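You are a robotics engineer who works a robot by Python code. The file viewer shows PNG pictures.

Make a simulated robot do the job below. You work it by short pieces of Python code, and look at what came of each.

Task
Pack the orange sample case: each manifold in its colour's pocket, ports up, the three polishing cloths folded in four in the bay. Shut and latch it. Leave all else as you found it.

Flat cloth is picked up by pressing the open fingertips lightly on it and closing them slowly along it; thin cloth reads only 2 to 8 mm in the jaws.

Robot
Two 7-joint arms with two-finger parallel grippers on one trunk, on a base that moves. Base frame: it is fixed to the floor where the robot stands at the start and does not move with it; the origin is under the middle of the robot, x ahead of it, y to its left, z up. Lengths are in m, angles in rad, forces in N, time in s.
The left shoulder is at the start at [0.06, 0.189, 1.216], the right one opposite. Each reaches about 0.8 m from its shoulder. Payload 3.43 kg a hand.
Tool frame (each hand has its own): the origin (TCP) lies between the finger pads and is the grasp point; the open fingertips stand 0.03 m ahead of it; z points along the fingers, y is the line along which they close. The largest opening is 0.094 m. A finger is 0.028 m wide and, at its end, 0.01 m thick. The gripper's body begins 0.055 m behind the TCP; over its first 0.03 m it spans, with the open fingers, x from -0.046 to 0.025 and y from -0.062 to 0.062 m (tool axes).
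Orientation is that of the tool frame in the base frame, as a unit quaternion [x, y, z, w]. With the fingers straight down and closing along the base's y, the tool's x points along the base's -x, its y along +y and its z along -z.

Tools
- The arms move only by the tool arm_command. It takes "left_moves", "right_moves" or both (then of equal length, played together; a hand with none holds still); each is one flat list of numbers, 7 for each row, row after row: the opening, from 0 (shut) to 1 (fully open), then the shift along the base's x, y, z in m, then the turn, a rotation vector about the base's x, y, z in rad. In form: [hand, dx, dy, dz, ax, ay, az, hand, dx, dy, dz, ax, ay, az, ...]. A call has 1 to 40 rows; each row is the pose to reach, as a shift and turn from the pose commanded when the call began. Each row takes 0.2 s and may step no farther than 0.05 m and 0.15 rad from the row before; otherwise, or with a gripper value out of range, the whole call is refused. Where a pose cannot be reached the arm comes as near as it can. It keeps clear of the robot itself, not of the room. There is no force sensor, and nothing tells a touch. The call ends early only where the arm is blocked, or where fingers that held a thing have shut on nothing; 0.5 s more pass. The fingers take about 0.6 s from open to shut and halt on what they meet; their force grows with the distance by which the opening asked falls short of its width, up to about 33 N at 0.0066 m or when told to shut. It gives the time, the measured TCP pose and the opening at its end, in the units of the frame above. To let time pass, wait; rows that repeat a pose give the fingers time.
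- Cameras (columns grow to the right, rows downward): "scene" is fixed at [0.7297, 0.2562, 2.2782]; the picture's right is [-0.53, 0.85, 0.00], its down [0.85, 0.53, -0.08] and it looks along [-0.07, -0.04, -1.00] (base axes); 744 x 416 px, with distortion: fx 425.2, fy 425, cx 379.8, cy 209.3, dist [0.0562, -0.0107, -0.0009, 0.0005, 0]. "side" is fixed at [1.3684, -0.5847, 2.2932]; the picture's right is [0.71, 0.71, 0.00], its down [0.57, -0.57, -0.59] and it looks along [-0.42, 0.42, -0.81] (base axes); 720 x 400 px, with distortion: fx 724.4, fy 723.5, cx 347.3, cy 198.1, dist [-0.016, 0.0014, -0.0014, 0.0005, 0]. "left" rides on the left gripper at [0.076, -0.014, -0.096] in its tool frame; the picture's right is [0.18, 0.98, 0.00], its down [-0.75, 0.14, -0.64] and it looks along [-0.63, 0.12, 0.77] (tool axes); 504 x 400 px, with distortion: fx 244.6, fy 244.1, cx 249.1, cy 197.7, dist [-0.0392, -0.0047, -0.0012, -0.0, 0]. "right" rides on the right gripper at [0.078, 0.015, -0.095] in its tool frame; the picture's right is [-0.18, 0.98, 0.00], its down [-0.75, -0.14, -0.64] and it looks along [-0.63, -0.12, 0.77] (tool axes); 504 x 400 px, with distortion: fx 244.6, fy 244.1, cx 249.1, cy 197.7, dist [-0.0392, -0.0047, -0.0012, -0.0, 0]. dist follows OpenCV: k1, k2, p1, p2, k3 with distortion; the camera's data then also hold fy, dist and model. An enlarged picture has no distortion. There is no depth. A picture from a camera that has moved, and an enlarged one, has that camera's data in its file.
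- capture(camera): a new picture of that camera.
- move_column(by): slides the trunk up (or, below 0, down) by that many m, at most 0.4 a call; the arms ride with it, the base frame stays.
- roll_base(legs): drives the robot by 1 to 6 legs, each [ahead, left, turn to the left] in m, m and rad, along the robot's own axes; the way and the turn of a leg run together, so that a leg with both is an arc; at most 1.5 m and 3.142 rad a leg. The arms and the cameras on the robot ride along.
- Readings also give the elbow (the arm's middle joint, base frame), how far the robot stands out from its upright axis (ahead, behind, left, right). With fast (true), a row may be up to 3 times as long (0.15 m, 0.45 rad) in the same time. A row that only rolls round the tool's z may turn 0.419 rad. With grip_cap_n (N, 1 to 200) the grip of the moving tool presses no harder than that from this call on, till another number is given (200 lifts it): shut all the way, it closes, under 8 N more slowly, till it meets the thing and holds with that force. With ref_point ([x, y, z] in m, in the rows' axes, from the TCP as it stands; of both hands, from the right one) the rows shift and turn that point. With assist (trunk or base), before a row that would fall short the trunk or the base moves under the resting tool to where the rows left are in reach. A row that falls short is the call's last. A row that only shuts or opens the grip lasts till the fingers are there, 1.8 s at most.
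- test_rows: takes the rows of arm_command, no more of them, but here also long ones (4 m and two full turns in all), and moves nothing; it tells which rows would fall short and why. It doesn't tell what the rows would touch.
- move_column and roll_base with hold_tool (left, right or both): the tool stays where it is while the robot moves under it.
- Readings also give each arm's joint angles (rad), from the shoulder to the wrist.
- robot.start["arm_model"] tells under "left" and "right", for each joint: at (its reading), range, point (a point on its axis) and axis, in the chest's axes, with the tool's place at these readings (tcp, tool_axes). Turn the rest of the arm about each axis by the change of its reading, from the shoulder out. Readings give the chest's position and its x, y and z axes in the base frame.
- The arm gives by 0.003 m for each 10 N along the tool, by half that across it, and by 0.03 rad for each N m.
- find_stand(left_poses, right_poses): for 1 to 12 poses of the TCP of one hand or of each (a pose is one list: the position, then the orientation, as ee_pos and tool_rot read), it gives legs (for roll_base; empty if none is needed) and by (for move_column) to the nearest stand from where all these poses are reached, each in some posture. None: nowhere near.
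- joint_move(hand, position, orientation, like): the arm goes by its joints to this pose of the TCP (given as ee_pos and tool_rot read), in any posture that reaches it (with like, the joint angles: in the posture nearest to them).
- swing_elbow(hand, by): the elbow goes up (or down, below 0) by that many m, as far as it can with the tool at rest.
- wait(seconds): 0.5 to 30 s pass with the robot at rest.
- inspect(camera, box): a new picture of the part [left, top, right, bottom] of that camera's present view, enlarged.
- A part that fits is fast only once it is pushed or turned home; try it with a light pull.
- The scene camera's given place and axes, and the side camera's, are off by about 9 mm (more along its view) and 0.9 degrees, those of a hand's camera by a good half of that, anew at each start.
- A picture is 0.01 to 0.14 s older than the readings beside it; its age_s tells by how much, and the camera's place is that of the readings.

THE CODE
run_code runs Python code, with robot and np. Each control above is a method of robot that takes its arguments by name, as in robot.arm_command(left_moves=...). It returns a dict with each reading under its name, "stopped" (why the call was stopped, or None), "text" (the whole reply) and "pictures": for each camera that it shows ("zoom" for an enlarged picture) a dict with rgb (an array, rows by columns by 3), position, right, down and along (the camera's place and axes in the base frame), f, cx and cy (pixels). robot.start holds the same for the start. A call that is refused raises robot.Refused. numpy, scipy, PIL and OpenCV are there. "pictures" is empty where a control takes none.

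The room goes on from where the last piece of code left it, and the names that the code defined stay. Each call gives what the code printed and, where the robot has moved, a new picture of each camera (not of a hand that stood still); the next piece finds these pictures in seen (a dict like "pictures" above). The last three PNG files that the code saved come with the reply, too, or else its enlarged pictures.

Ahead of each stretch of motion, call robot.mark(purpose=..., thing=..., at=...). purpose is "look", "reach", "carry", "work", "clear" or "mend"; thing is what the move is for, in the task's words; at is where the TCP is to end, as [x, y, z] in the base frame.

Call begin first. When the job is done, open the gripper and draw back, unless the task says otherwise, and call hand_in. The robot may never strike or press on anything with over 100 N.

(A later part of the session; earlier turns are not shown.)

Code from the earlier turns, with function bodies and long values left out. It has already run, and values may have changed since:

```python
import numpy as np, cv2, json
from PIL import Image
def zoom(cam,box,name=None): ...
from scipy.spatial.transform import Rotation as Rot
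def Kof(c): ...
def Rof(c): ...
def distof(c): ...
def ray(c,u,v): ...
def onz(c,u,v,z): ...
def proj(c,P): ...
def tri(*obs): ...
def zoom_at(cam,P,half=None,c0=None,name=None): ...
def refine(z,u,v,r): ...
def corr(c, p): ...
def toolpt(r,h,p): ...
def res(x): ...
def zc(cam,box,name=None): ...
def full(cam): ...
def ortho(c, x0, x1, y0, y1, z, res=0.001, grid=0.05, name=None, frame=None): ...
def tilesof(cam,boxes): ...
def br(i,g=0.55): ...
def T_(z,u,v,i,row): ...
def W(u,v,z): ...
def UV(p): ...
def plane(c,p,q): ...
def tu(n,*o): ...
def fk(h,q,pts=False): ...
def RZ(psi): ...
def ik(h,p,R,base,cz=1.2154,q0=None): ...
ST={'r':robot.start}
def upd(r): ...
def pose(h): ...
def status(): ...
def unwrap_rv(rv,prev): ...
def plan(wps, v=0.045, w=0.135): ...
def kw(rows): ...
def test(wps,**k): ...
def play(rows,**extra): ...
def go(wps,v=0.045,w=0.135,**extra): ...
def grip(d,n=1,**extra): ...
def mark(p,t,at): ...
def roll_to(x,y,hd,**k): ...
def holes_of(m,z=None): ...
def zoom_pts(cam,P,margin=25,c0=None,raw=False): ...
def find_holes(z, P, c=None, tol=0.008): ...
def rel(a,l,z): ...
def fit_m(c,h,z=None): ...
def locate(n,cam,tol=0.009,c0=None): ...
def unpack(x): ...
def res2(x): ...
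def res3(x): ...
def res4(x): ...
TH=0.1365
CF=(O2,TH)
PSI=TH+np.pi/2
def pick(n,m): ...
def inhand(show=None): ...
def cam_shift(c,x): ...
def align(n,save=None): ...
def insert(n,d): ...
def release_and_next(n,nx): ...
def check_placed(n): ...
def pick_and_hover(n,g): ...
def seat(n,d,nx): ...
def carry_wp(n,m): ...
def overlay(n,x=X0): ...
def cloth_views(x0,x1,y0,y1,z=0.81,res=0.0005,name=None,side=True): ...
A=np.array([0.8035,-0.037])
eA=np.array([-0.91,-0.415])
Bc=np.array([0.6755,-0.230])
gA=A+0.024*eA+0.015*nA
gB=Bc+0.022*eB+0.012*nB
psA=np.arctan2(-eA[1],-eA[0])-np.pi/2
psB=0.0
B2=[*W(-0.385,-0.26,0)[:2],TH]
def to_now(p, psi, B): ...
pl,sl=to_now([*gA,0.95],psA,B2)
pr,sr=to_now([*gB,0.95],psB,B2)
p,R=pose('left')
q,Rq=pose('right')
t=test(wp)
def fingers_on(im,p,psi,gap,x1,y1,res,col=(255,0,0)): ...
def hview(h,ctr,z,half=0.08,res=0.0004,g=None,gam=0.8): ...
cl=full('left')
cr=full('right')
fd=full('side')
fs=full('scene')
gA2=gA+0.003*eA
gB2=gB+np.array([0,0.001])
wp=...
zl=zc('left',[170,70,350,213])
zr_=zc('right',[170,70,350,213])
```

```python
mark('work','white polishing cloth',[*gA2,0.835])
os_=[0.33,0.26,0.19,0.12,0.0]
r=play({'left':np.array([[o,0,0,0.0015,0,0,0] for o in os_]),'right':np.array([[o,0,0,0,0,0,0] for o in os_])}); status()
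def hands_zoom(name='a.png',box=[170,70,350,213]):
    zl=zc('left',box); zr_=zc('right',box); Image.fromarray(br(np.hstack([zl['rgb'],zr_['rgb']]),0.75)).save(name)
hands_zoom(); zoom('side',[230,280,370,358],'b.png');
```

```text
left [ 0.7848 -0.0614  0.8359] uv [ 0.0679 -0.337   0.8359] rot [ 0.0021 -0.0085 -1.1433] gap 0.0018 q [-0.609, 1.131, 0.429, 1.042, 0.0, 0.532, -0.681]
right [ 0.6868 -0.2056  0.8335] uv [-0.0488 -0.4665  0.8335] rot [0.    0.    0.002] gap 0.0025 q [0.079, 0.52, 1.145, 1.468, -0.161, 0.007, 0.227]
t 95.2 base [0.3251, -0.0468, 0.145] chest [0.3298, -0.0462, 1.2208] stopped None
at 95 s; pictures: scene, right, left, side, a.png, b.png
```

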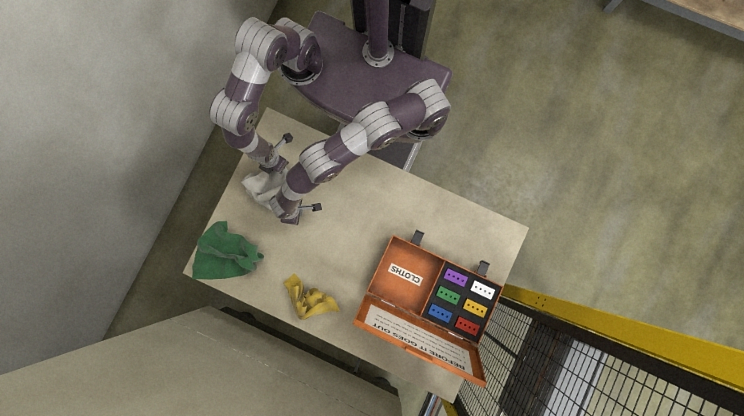

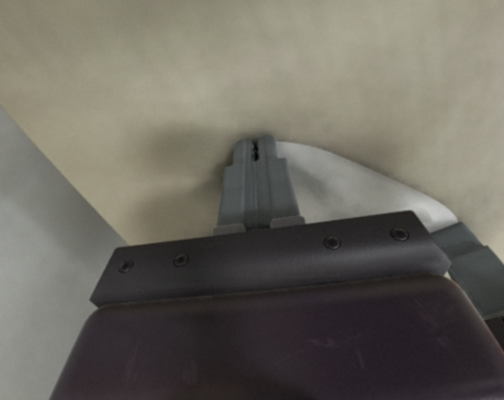

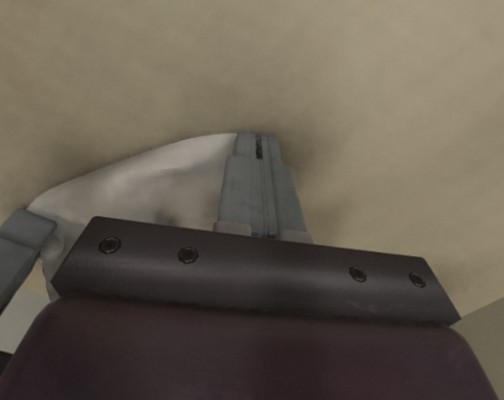

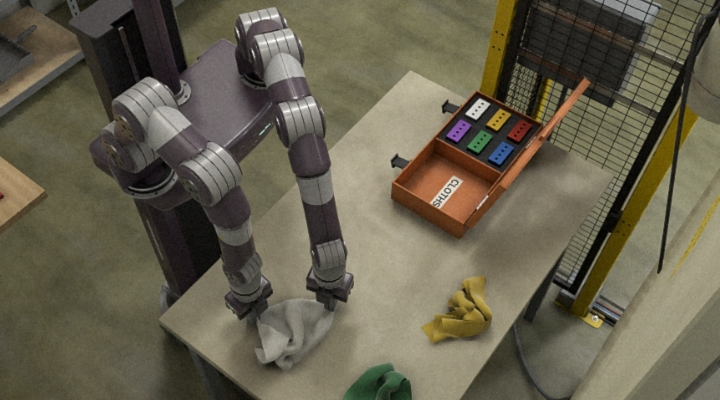

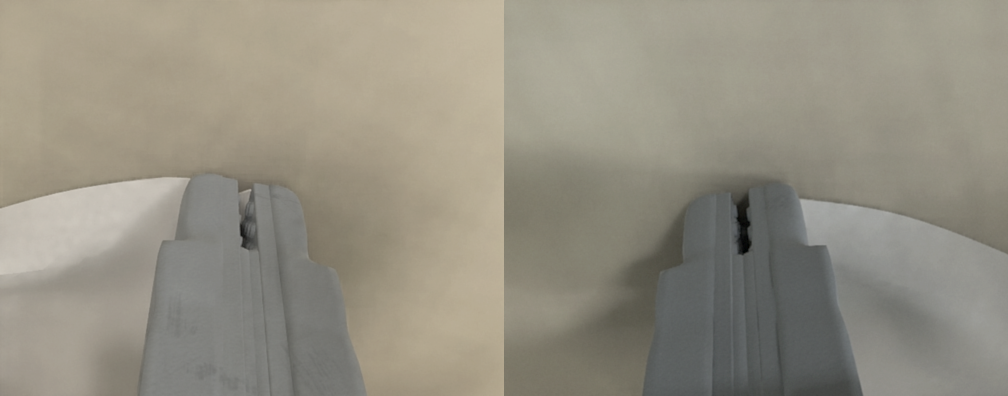

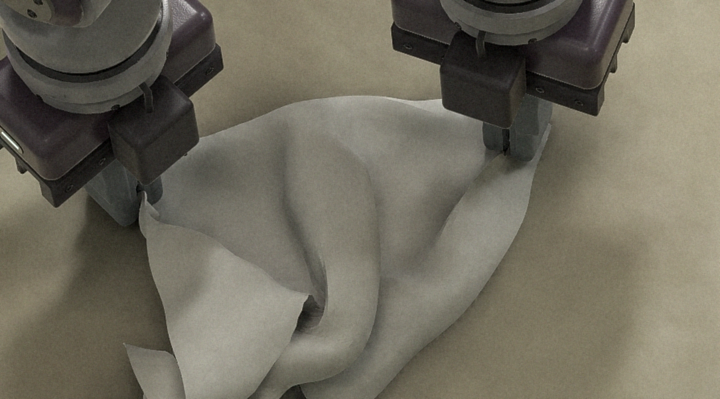

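```python
pl,_=pose('left'); pr,_=pose('right')
def two(c,sep,ang,z,dl=0,dr=0,o=0,n=1):
    # centre (u,v), spacing, direction of the held edge
    C=W(c[0],c[1],z); e=np.array([-np.sin(ang),np.cos(ang),0])
    return (C+e*sep/2,RZ(ang+dl),o,n),(C-e*sep/2,RZ(ang+dr),o,n)
def both(L): return {'left':[a for a,b in L],'right':[b for a,b in L]}
c0=UV((pl+pr)/2)[:2]; a0=np.arctan2(-(pl-pr)[0],(pl-pr)[1]); print(c0,a0,np.linalg.norm(pl-pr))
wp=both([two(c0,0.174,a0,0.875,psA-a0,psB-a0),two(c0+[-0.005,0.03],0.178,a0*0.6,0.99,-0.2,0.2),two((-0.02,-0.28),0.182,TH,1.13)])
t=test(wp)
if 'every row is in reach' in t['text']:
    mark('work','white polishing cloth',wp['left'][-1][0]); go(wp); status()
    zoom('side',[170,180,430,324],'b.png'); 
```

```text
[ 0.0095 -0.4018] -0.5969110538492557 0.1743657076377119
rows 13
every row is in reach
left [0.6762 0.0735 1.1283] uv [-0.0214 -0.1886  1.1283] rot [-0.004   0.006   0.1361] gap 0.0016 q [-0.38, 0.033, 0.459, 1.873, 0.009, 0.777, 0.365]
right [ 0.7013 -0.1068  1.1288] uv [-0.021  -0.3706  1.1288] rot [-0.002   0.      0.1341] gap 0.0025 q [-0.243, -0.056, 0.532, 1.895, -0.003, 0.77, 0.258]
t 99.0 base [0.3251, -0.0468, 0.145] chest [0.3291, -0.0452, 1.2207] stopped None
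at 99 s; pictures: scene, right, left, side, b.png
```

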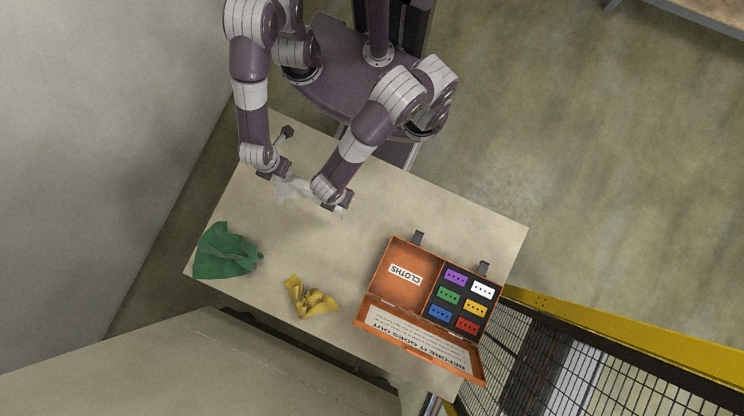

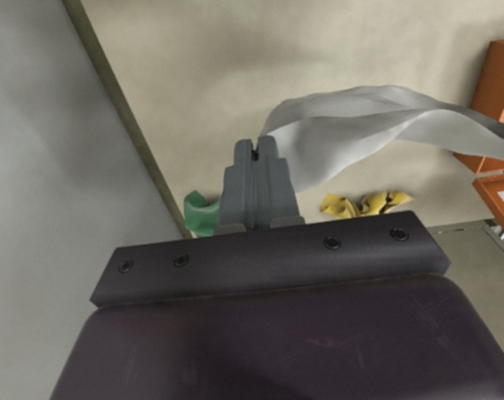

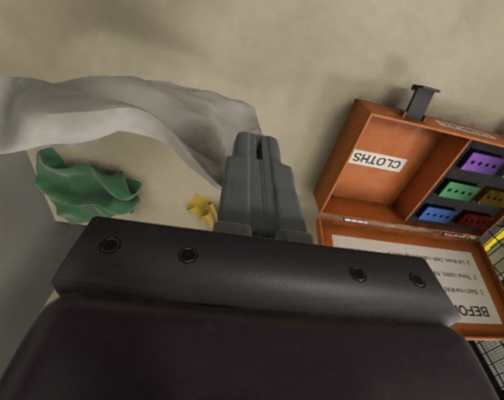

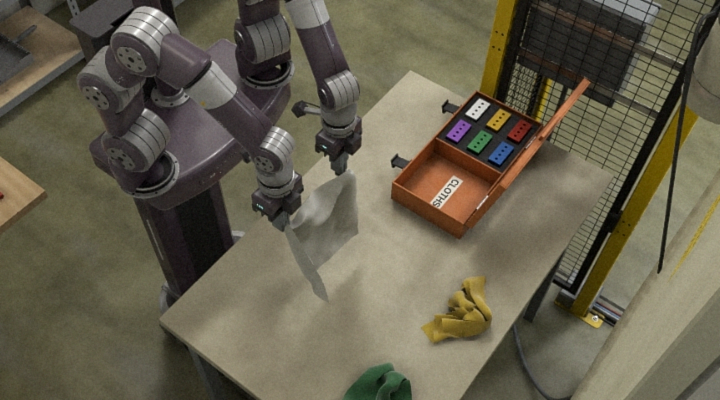

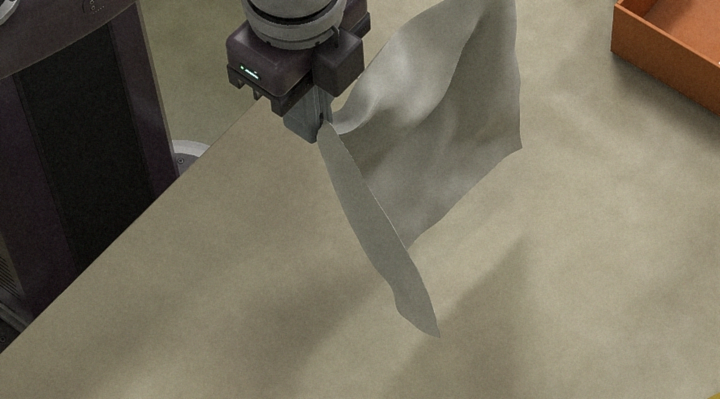

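```python
za=zc('scene',[250,155,374,224],'a.png'); zb=zc('side',[255,160,395,310],'b.png')
cl=zc('left',[0,40,300,278]); cr=zc('right',[204,40,504,278]); Image.fromarray(br(np.hstack([cl['rgb'],cr['rgb']]),0.75)).save('c.png')
```

```text
at 101 s; pictures: a.png, b.png, c.png
```

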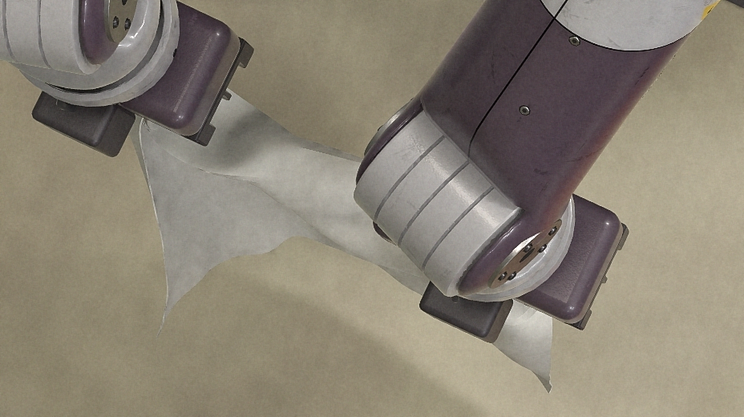

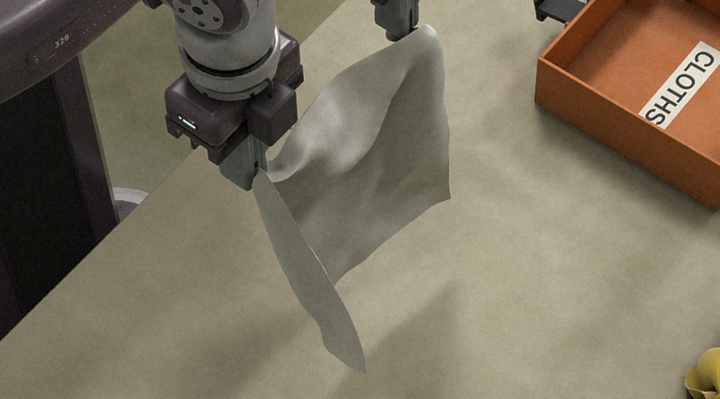

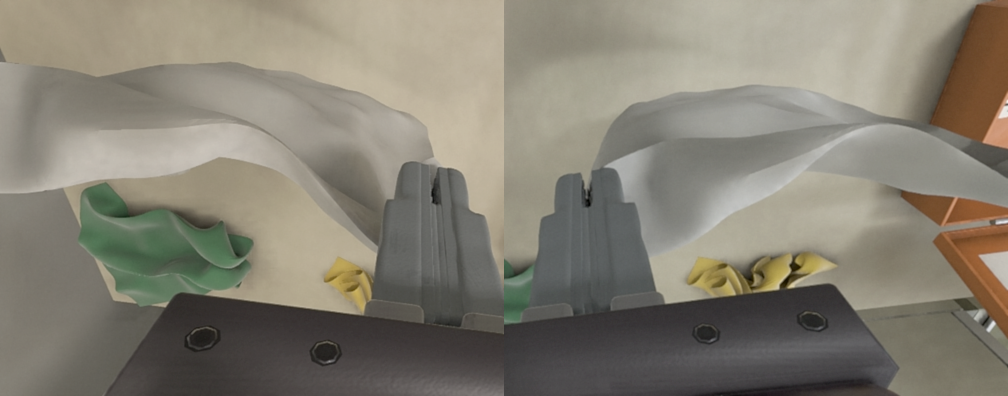

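```python
za=zc('scene',[250,155,374,224],'a.png'); zb=zc('side',[255,160,395,310],'b.png')
tu('BR',(za,161,333),(zb,366,373)); tu('BL',(za,549,392),(zb,451,198)); status()
```

```text
BR [ 0.0906 -0.3744  0.915 ] [0.001, 0.001]
BL [ 0.0293 -0.1759  0.8754] [0.0004, 0.0004]
left [0.6762 0.0735 1.1283] uv [-0.0214 -0.1886  1.1283] rot [-0.004   0.006   0.1361] gap 0.0016 q [-0.38, 0.033, 0.459, 1.873, 0.009, 0.777, 0.365]
right [ 0.7013 -0.1068  1.1288] uv [-0.021  -0.3706  1.1288] rot [-0.002   0.      0.1341] gap 0.0025 q [-0.243, -0.056, 0.532, 1.895, -0.003, 0.77, 0.258]
t 99.0 base [0.3251, -0.0468, 0.145] chest [0.3291, -0.0452, 1.2207] stopped None
at 101 s; pictures: a.png, b.png
```

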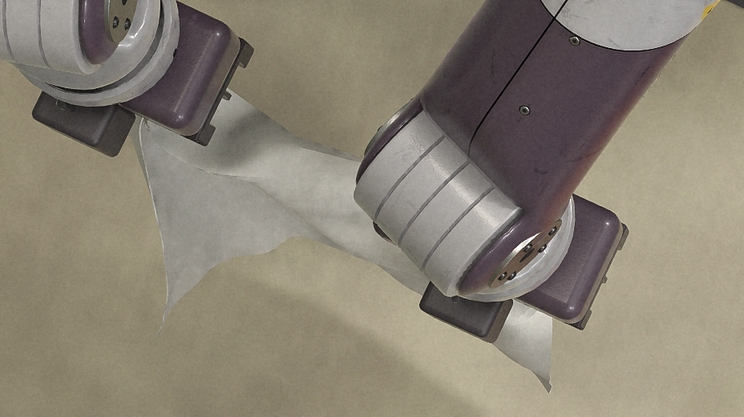

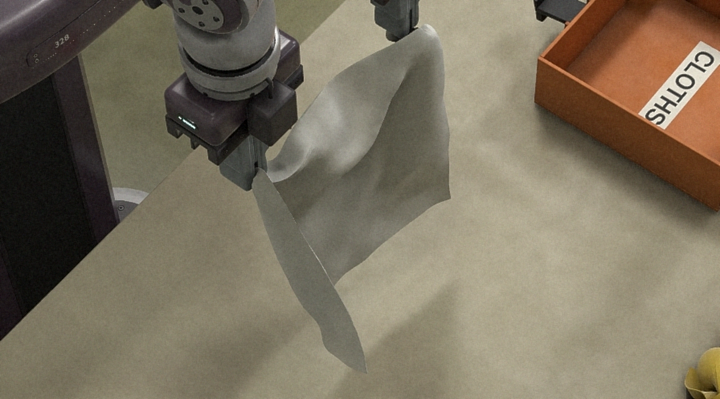

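```python
wp=both([two((-0.04,-0.28),0.182,TH,1.10,0.45,-0.8)])
mark('work','white polishing cloth',wp['left'][-1][0]); go(wp); status()
def look2(bs=[250,150,374,219],bd=[255,160,395,310]):
    global za,zb
    za=zc('scene',bs); zb=zc('side',bd); Image.fromarray(br(np.vstack([za['rgb'][:,:720],zb['rgb'][:,:720]]),0.85)).save('a.png')
look2()
```

```text
left [0.6583 0.0702 1.0999] uv [-0.0395 -0.1894  1.0999] rot [0.002  0.     0.5904] gap 0.0016 q [-0.41, 0.021, 0.52, 1.941, -0.003, 0.661, 0.857]
right [ 0.6829 -0.1096  1.1003] uv [-0.0396 -0.3709  1.1003] rot [-0.002   0.     -0.6663] gap 0.0025 q [-0.257, -0.068, 0.593, 1.963, -0.002, 0.656, 1.07]
t 103.0 base [0.3251, -0.0468, 0.145] chest [0.329, -0.0452, 1.2207] stopped None
at 103 s; pictures: scene, right, left, side, a.png
```

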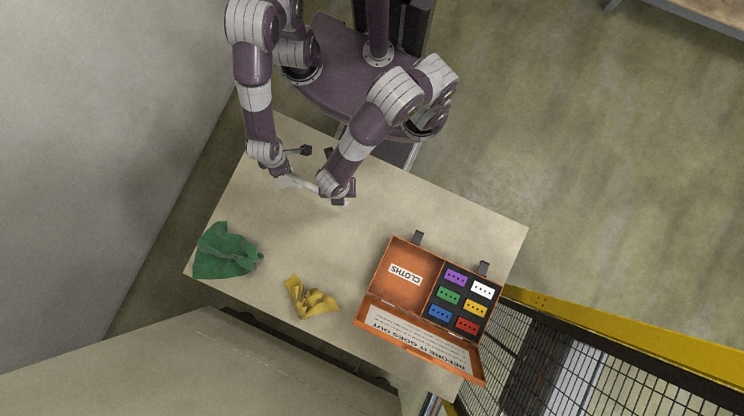

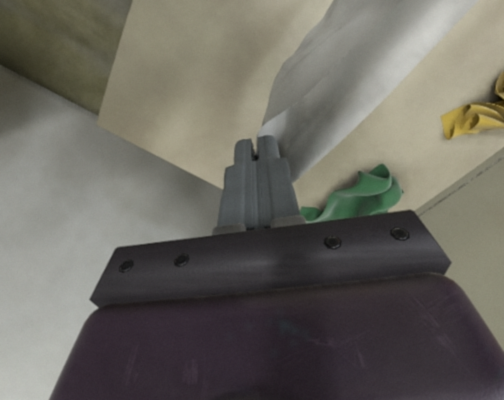

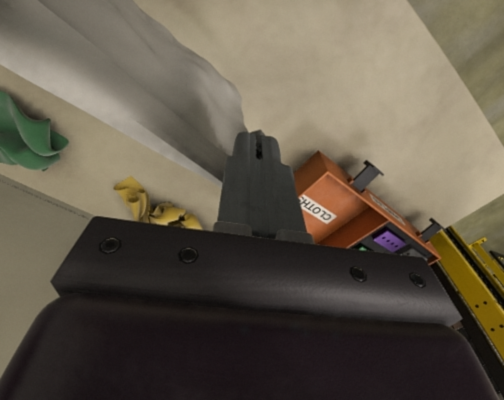

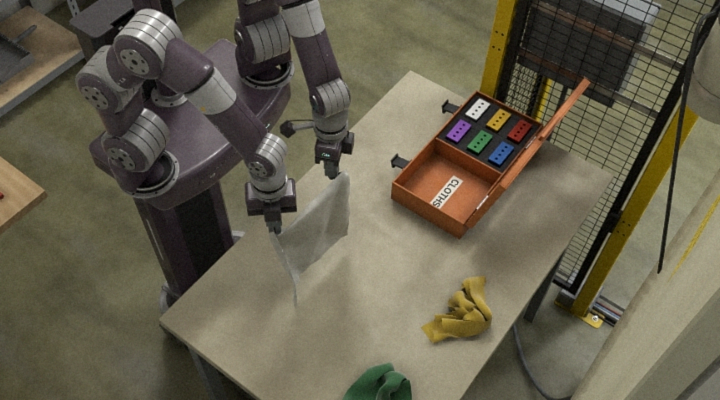

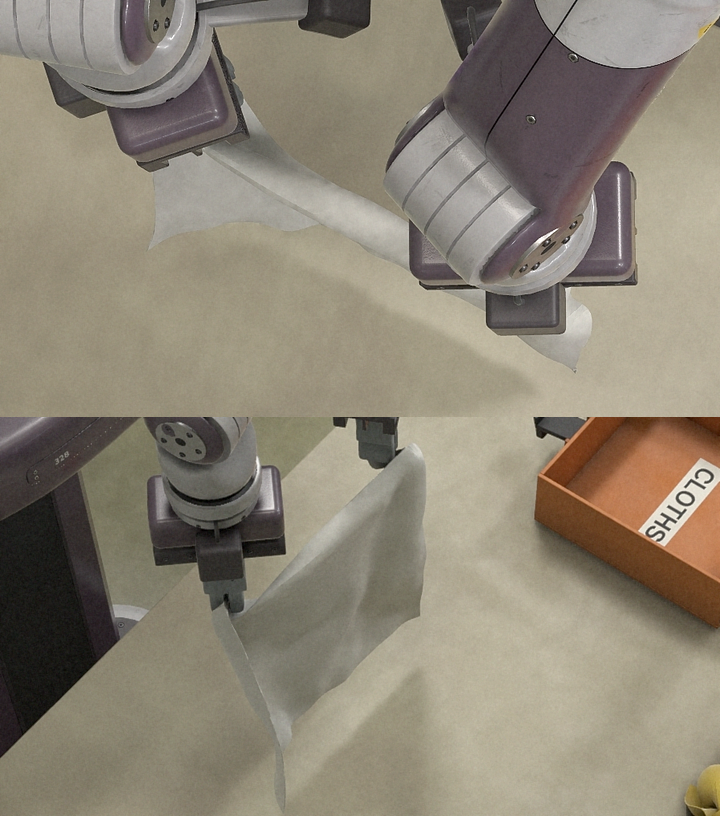

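```python
tu('BR',(za,148,250),(zb,283,395)); tu('BL',(za,575,373),(zb,421,615-417))
wp=both([two((-0.015,-0.28),0.182,TH,1.06,0.45,-0.8),two((0.06,-0.28),0.182,TH,0.99,0.45,-0.8,n=3),two((0.12,-0.28),0.182,TH,0.945,0.45,-0.8,n=3)])
mark('work','white polishing cloth',wp['left'][-1][0]); go(wp); status()
look2([240,165,400,254],[250,200,430,340])
```

```text
BR [ 0.0376 -0.4178  0.8814] [0.0005, 0.0005]
BL [-0.0026 -0.1777  0.8481] [0.0003, 0.0003]
left [0.8158 0.0927 0.9448] uv [ 0.1196 -0.1886  0.9448] rot [-0.002  -0.002   0.5841] gap 0.0016 q [-0.272, 0.771, 0.475, 1.281, 0.0, 0.609, 0.71]
right [ 0.8415 -0.0879  0.9445] uv [ 0.1204 -0.371   0.9445] rot [ 0.0041 -0.002  -0.6618] gap 0.0025 q [-0.162, 0.707, 0.557, 1.288, 0.002, 0.585, 0.969]
t 105.7 base [0.3251, -0.0468, 0.145] chest [0.3311, -0.0451, 1.2206] stopped None
at 106 s; pictures: scene, right, left, side, a.png
```

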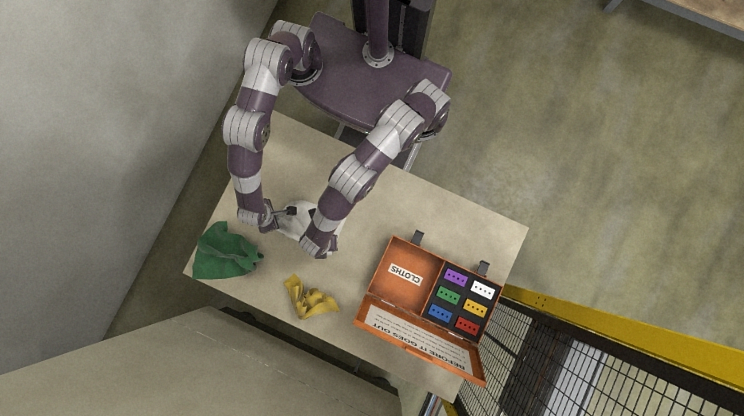

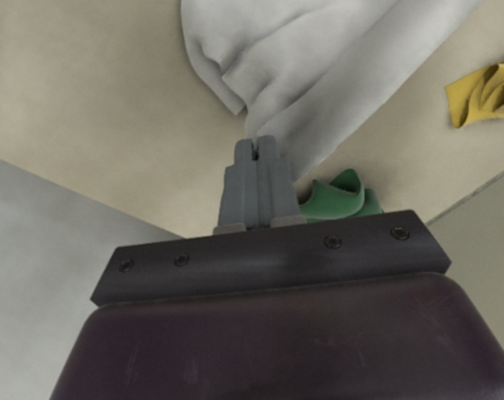

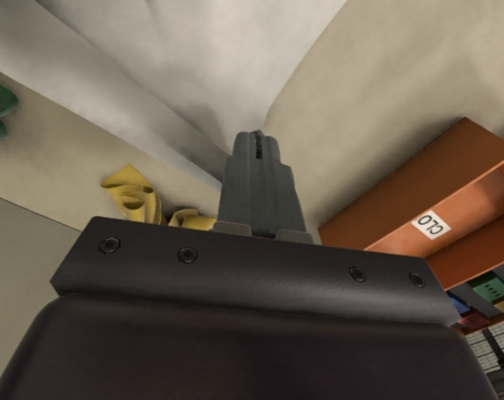

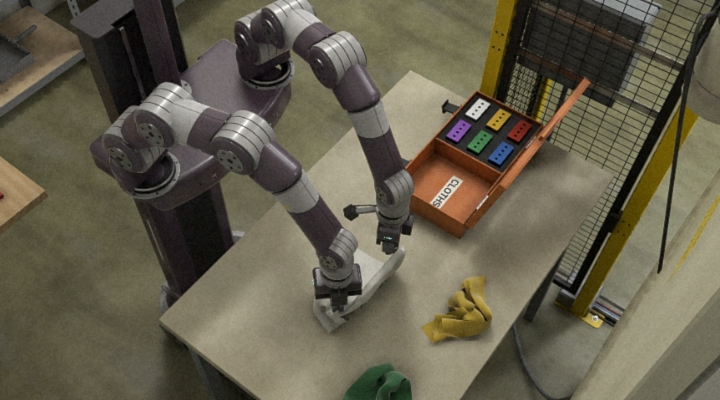

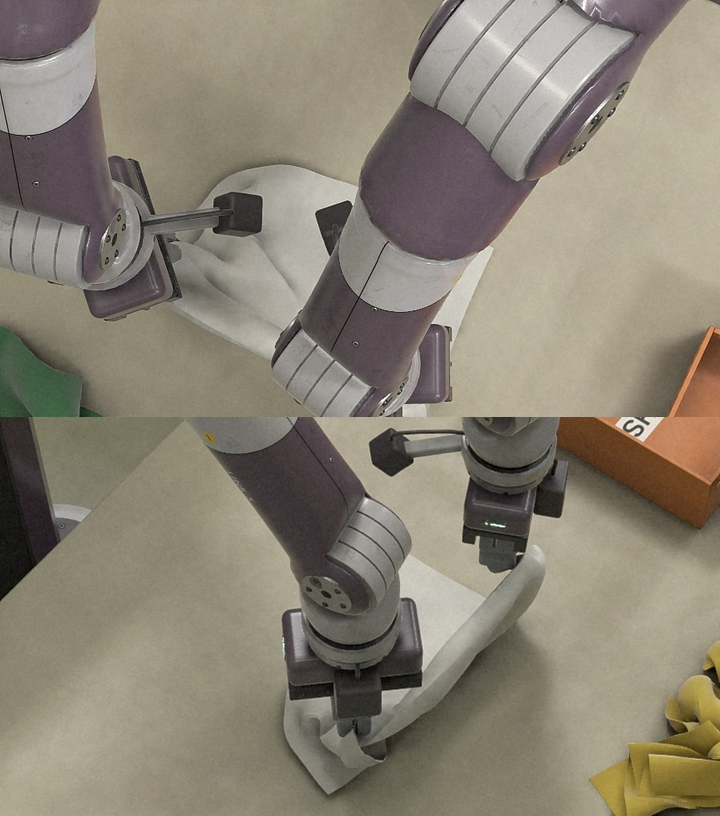

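```python
wp=both([two((0.14,-0.28),0.182,TH,1.03,0.45,-0.8),two((0.155,-0.28),0.182,TH,1.105,0.45,-0.8,n=3),two((0.11,-0.28),0.182,TH,1.04,0.45,-0.8,n=3),two((0.0,-0.28),0.182,TH,0.92,0.4,-0.75,n=5),two((-0.075,-0.28),0.182,TH,0.862,0.3,-0.6,n=3),two((-0.12,-0.28),0.182,TH,0.846,0.2,-0.5,n=2)])
t=test(wp)
if 'every row is in reach' in t['text']:
    mark('mend','white polishing cloth',wp['left'][-1][0]); go(wp); status()
    look2([240,140,400,229],[230,200,430,340])
```

```text
rows 18
left hand would fall short: row 5 (row 5: joint 6 at its end (1 is at the shoulder); short by 0.012 m and 0.0 rad; another posture of the arm reaches the last pose; with assist the robot looks for a place from which the rows are in reach)
at 106 s; pictures: scene, side
```

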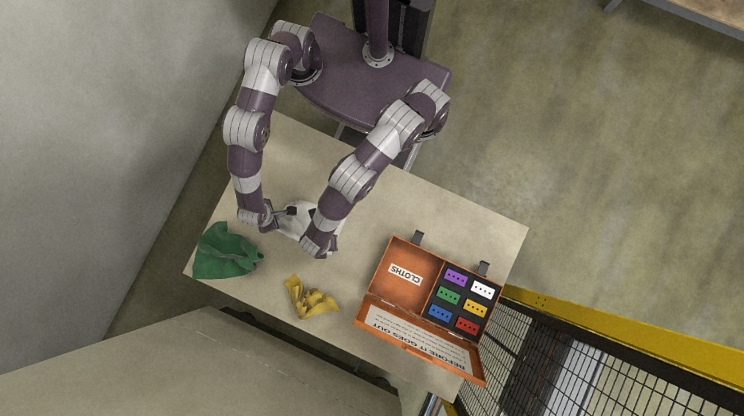

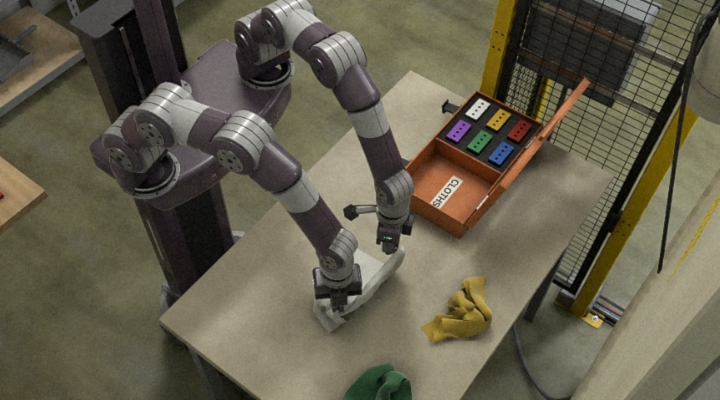

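```python
EV=np.array([-np.sin(TH),np.cos(TH),0]); EU=np.array([np.cos(TH),np.sin(TH),0])
def PIT(a): return Rot.from_rotvec(-a*EV)   # a>0: fingers point forward
def ROL(a): return Rot.from_rotvec(a*EU)    # a>0: fingers point to the left
def two(c,sep,ang,z,dl=0,dr=0,o=0,n=1,pit=0):
    C=W(c[0],c[1],z); e=np.array([-np.sin(ang),np.cos(ang),0])
    return (C+e*sep/2,PIT(pit)*RZ(ang+dl),o,n),(C-e*sep/2,PIT(pit)*RZ(ang+dr),o,n)
wp=both([two((0.135,-0.28),0.182,TH,1.03,0.45,-0.8,pit=0.05),two((0.15,-0.28),0.182,TH,1.10,0.45,-0.8,n=3,pit=0.13),two((0.11,-0.28),0.182,TH,1.04,0.45,-0.8,n=3,pit=0.05),two((0.0,-0.28),0.182,TH,0.92,0.4,-0.75,n=5),two((-0.075,-0.28),0.182,TH,0.862,0.3,-0.6,n=3),two((-0.12,-0.28),0.182,TH,0.846,0.2,-0.5,n=2)])
t=test(wp)
if 'every row is in reach' in t['text']:
    mark('mend','white polishing cloth',wp['left'][-1][0]); go(wp); status()
    look2([240,140,400,229],[230,200,430,340])
```

```text
rows 18
every row is in reach
left [0.579  0.06   0.8457] uv [-0.1195 -0.1887  0.8457] rot [0.004  0.     0.3336] gap 0.0016 q [-0.541, 0.585, 0.929, 1.798, 0.019, -0.169, 0.71]
right [ 0.6029 -0.1205  0.8466] uv [-0.1204 -0.3708  0.8466] rot [-0.004   0.     -0.3619] gap 0.0025 q [-0.36, 0.476, 1.089, 1.77, 0.014, -0.192, 0.855]
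t 110.4 base [0.3251, -0.0468, 0.145] chest [0.3295, -0.0454, 1.2168] stopped None
at 110 s; pictures: scene, right, left, side, a.png
```

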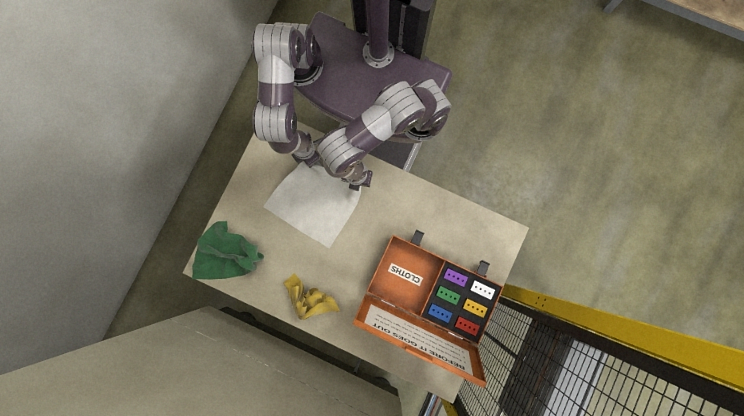

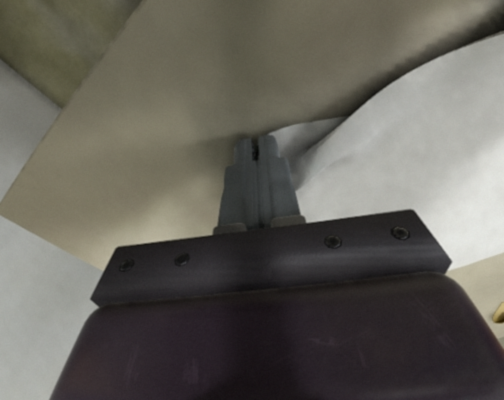

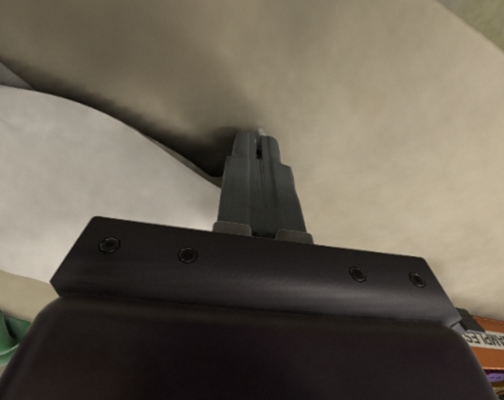

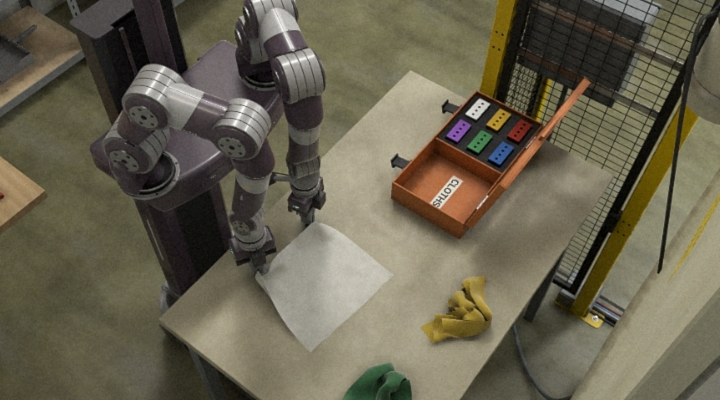

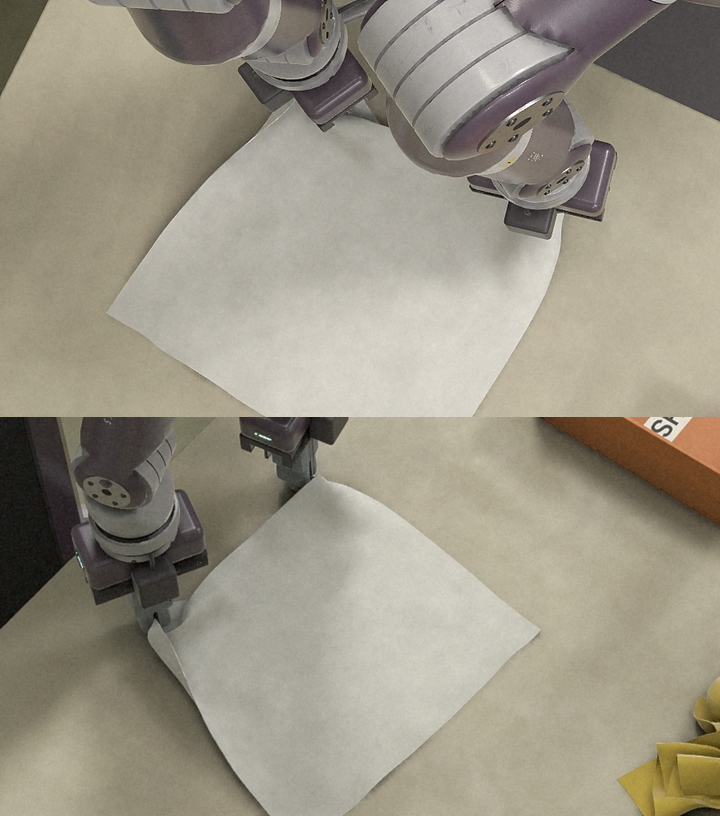

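```python
def tv(u0=-0.2,u1=0.2,v0=-0.5,v1=-0.08,z=0.806,res=0.0006,cams=('scene','side'),name='a.png',gam=0.85,grid=0.02):
    global fs,fd
    ims=[]
    for cam in cams:
        c0=full(cam); cs=[c0]; um,vm=(u0+u1)/2,(v0+v1)/2
        if cam in('scene','side'):
            for a in ((u0,um),(um,u1)):
                for b in ((v0,vm),(vm,v1)):
                    cs.append(zoom_pts(cam,np.array([W(x,y,z) for x in a for y in b]),margin=2,c0=c0))
        ims.append(ortho(cs,u0,u1,v0,v1,z,res=res,frame=CF,grid=grid))
    Image.fromarray(br(np.hstack(ims),gam)).save(name)
tv(-0.18,0.16,-0.46,-0.10,res=0.0005)
hands_zoom('b.png',[0,20,504,400])
zl=zc('left',[0,30,300,268]); zr_=zc('right',[204,20,504,258]); Image.fromarray(br(np.hstack([zl['rgb'],zr_['rgb']]),0.65)).save('b.png')
zoom('side',[245,205,345,290],'c.png');
```

```text
at 110 s; pictures: a.png, b.png, c.png
```

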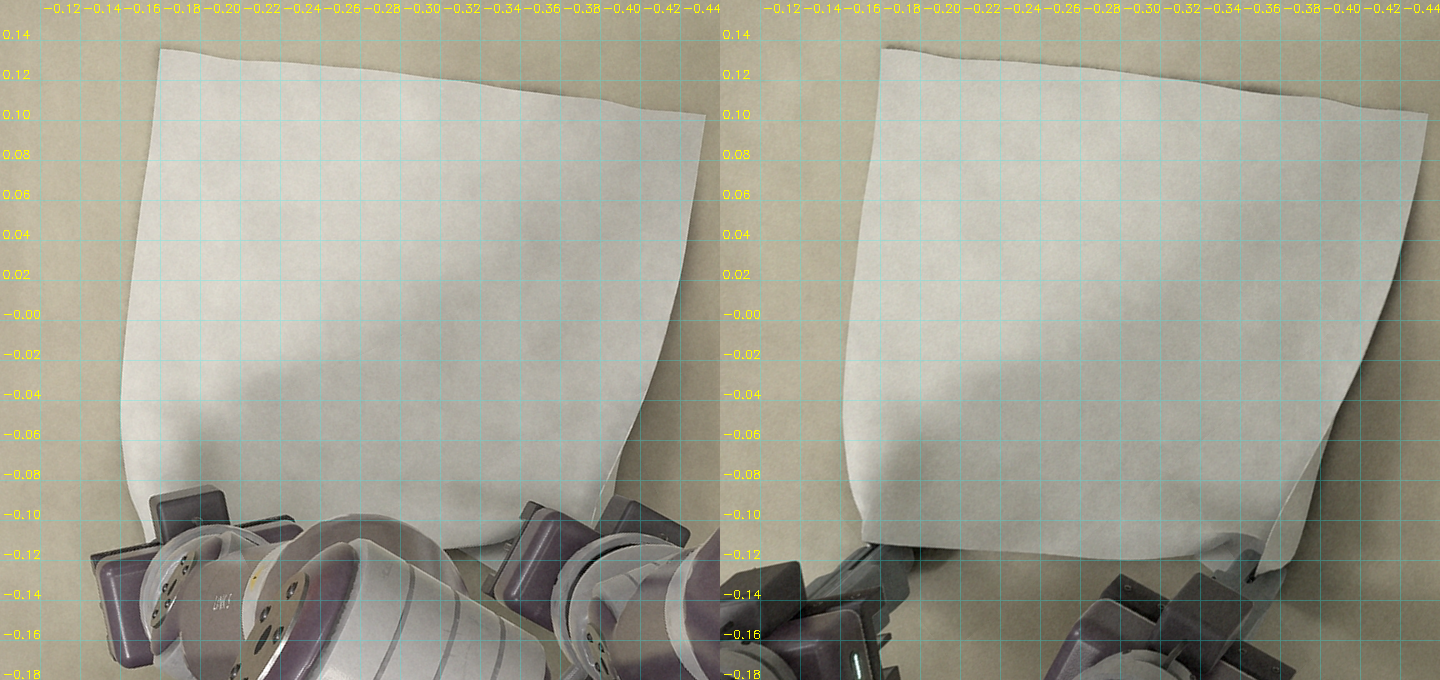

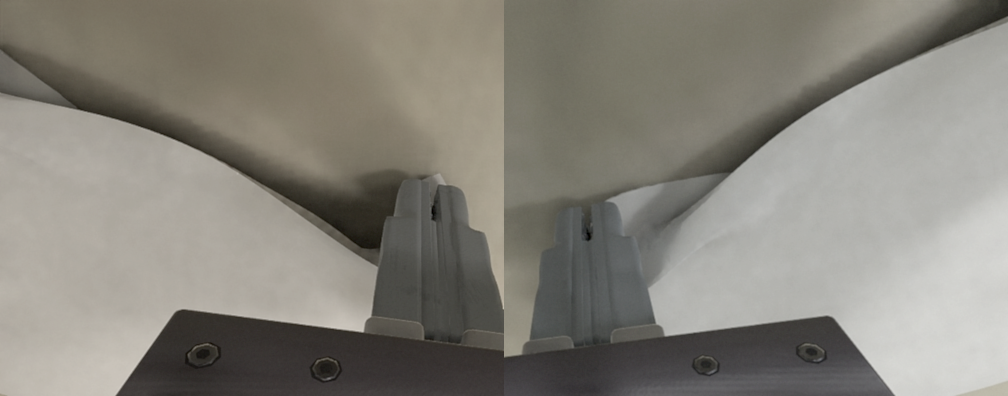

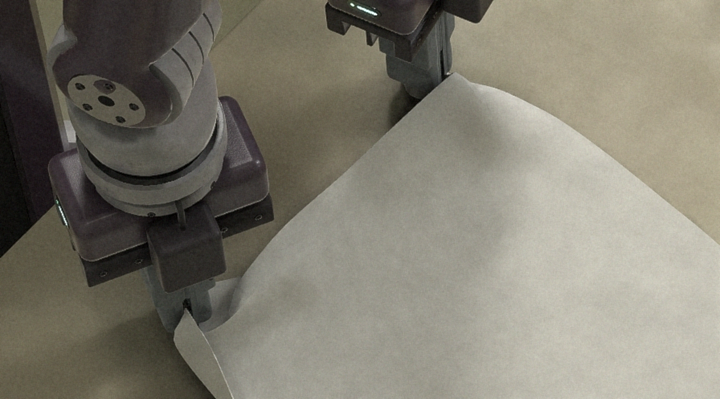

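```python
wp=both([two((-0.13,-0.28),0.197,TH-0.05,0.856,-0.15,0.1)])
mark('work','white polishing cloth',wp['left'][-1][0]); go(wp); status()
def hz2(name='b.png'):
    zl=zc('left',[0,20,330,282]); zr_=zc('right',[174,20,504,282]); Image.fromarray(br(np.hstack([zl['rgb'],zr_['rgb']]),0.65)).save(name)
hz2(); zoom('side',[235,195,345,290],'c.png');
```

```text
left [0.5714 0.0662 0.8565] uv [-0.1262 -0.1816  0.8565] rot [-0.004  0.002 -0.058] gap 0.0016 q [-0.524, 0.532, 0.944, 1.847, -0.014, -0.183, 0.333]
right [ 0.5894 -0.1302  0.856 ] uv [-0.1351 -0.3786  0.856 ] rot [0.002  0.004  0.1842] gap 0.0025 q [-0.344, 0.424, 1.112, 1.838, -0.014, -0.229, 0.319]
t 112.0 base [0.3251, -0.0468, 0.145] chest [0.3293, -0.0455, 1.2168] stopped None
at 112 s; pictures: scene, right, left, side, b.png, c.png
```

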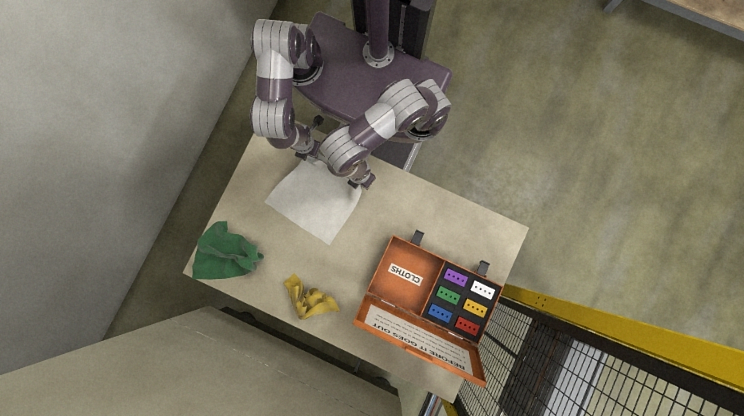

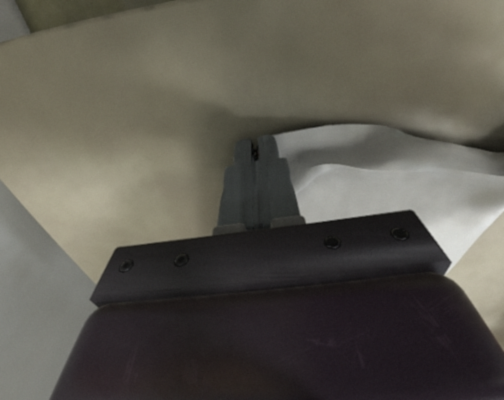

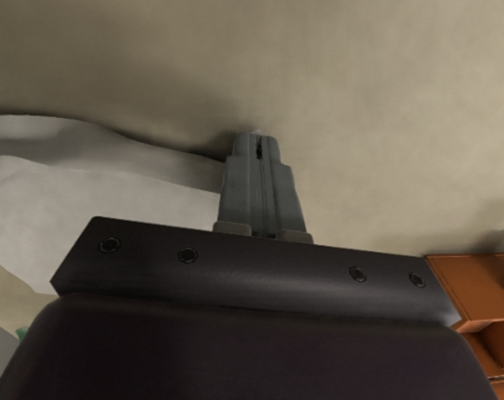

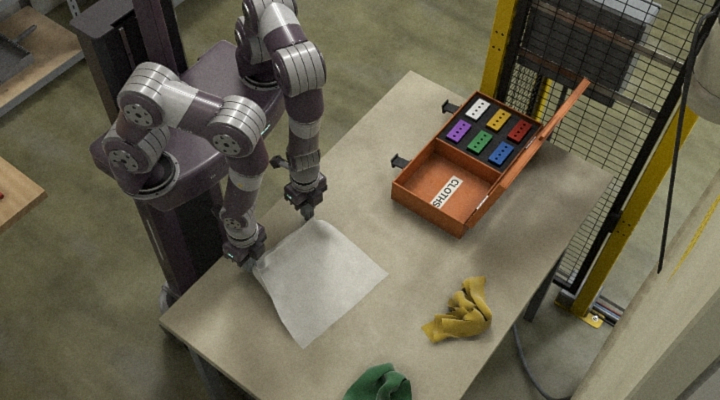

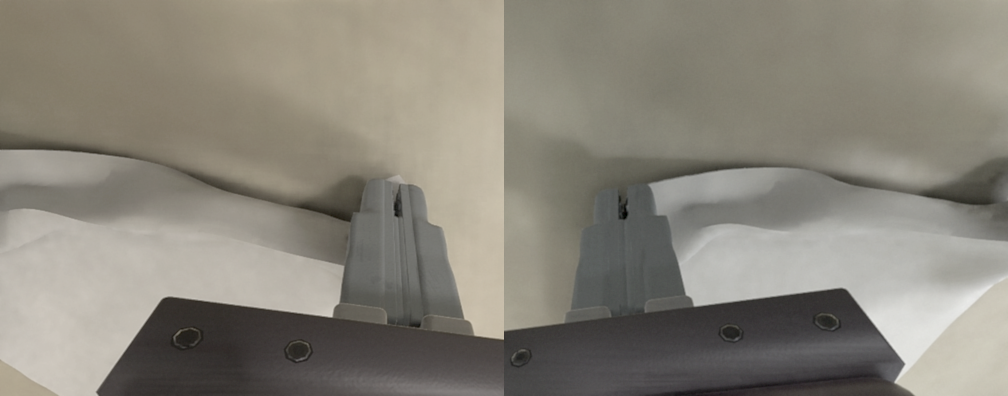

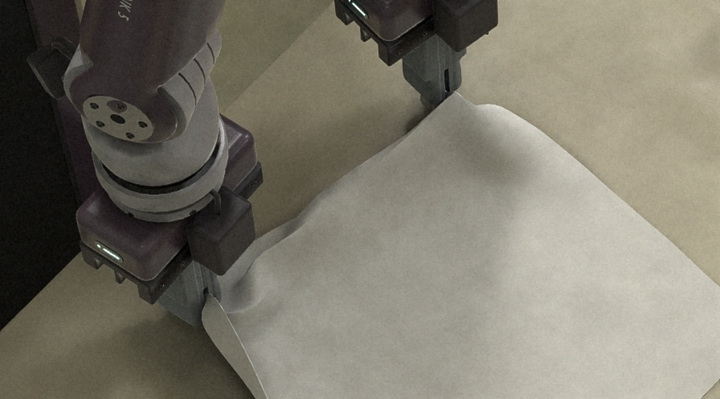

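```python
wp=both([two((-0.09,-0.286),0.203,TH-0.08,0.905,0,0,n=2),two((-0.03,-0.294),0.205,TH-0.12,0.95,0,0,n=3),two((0.02,-0.302),0.205,TH-0.16,0.915,0,0,n=3),two((0.05,-0.307),0.205,TH-0.18,0.868,0,0,n=3)])
mark('work','white polishing cloth',wp['left'][-1][0]); go(wp); status()
tv(-0.12,0.18,-0.49,-0.12,res=0.0005); hz2(); zoom('side',[255,230,415,360],'c.png');
```

```text
left [0.7689 0.0686 0.8674] uv [ 0.0698 -0.2061  0.8674] rot [-0.002  0.004 -0.048] gap 0.0016 q [-0.344, 0.859, 0.572, 1.33, 0.002, 0.38, 0.147]
right [ 0.7588 -0.1369  0.8671] uv [ 0.0318 -0.4083  0.8671] rot [ 0.002  0.002 -0.04 ] gap 0.0025 q [-0.101, 0.6, 0.909, 1.377, 0.005, 0.253, 0.283]
t 114.7 base [0.3251, -0.0468, 0.145] chest [0.3313, -0.0454, 1.2203] stopped None
at 115 s; pictures: scene, right, left, side, a.png, b.png, c.png
```

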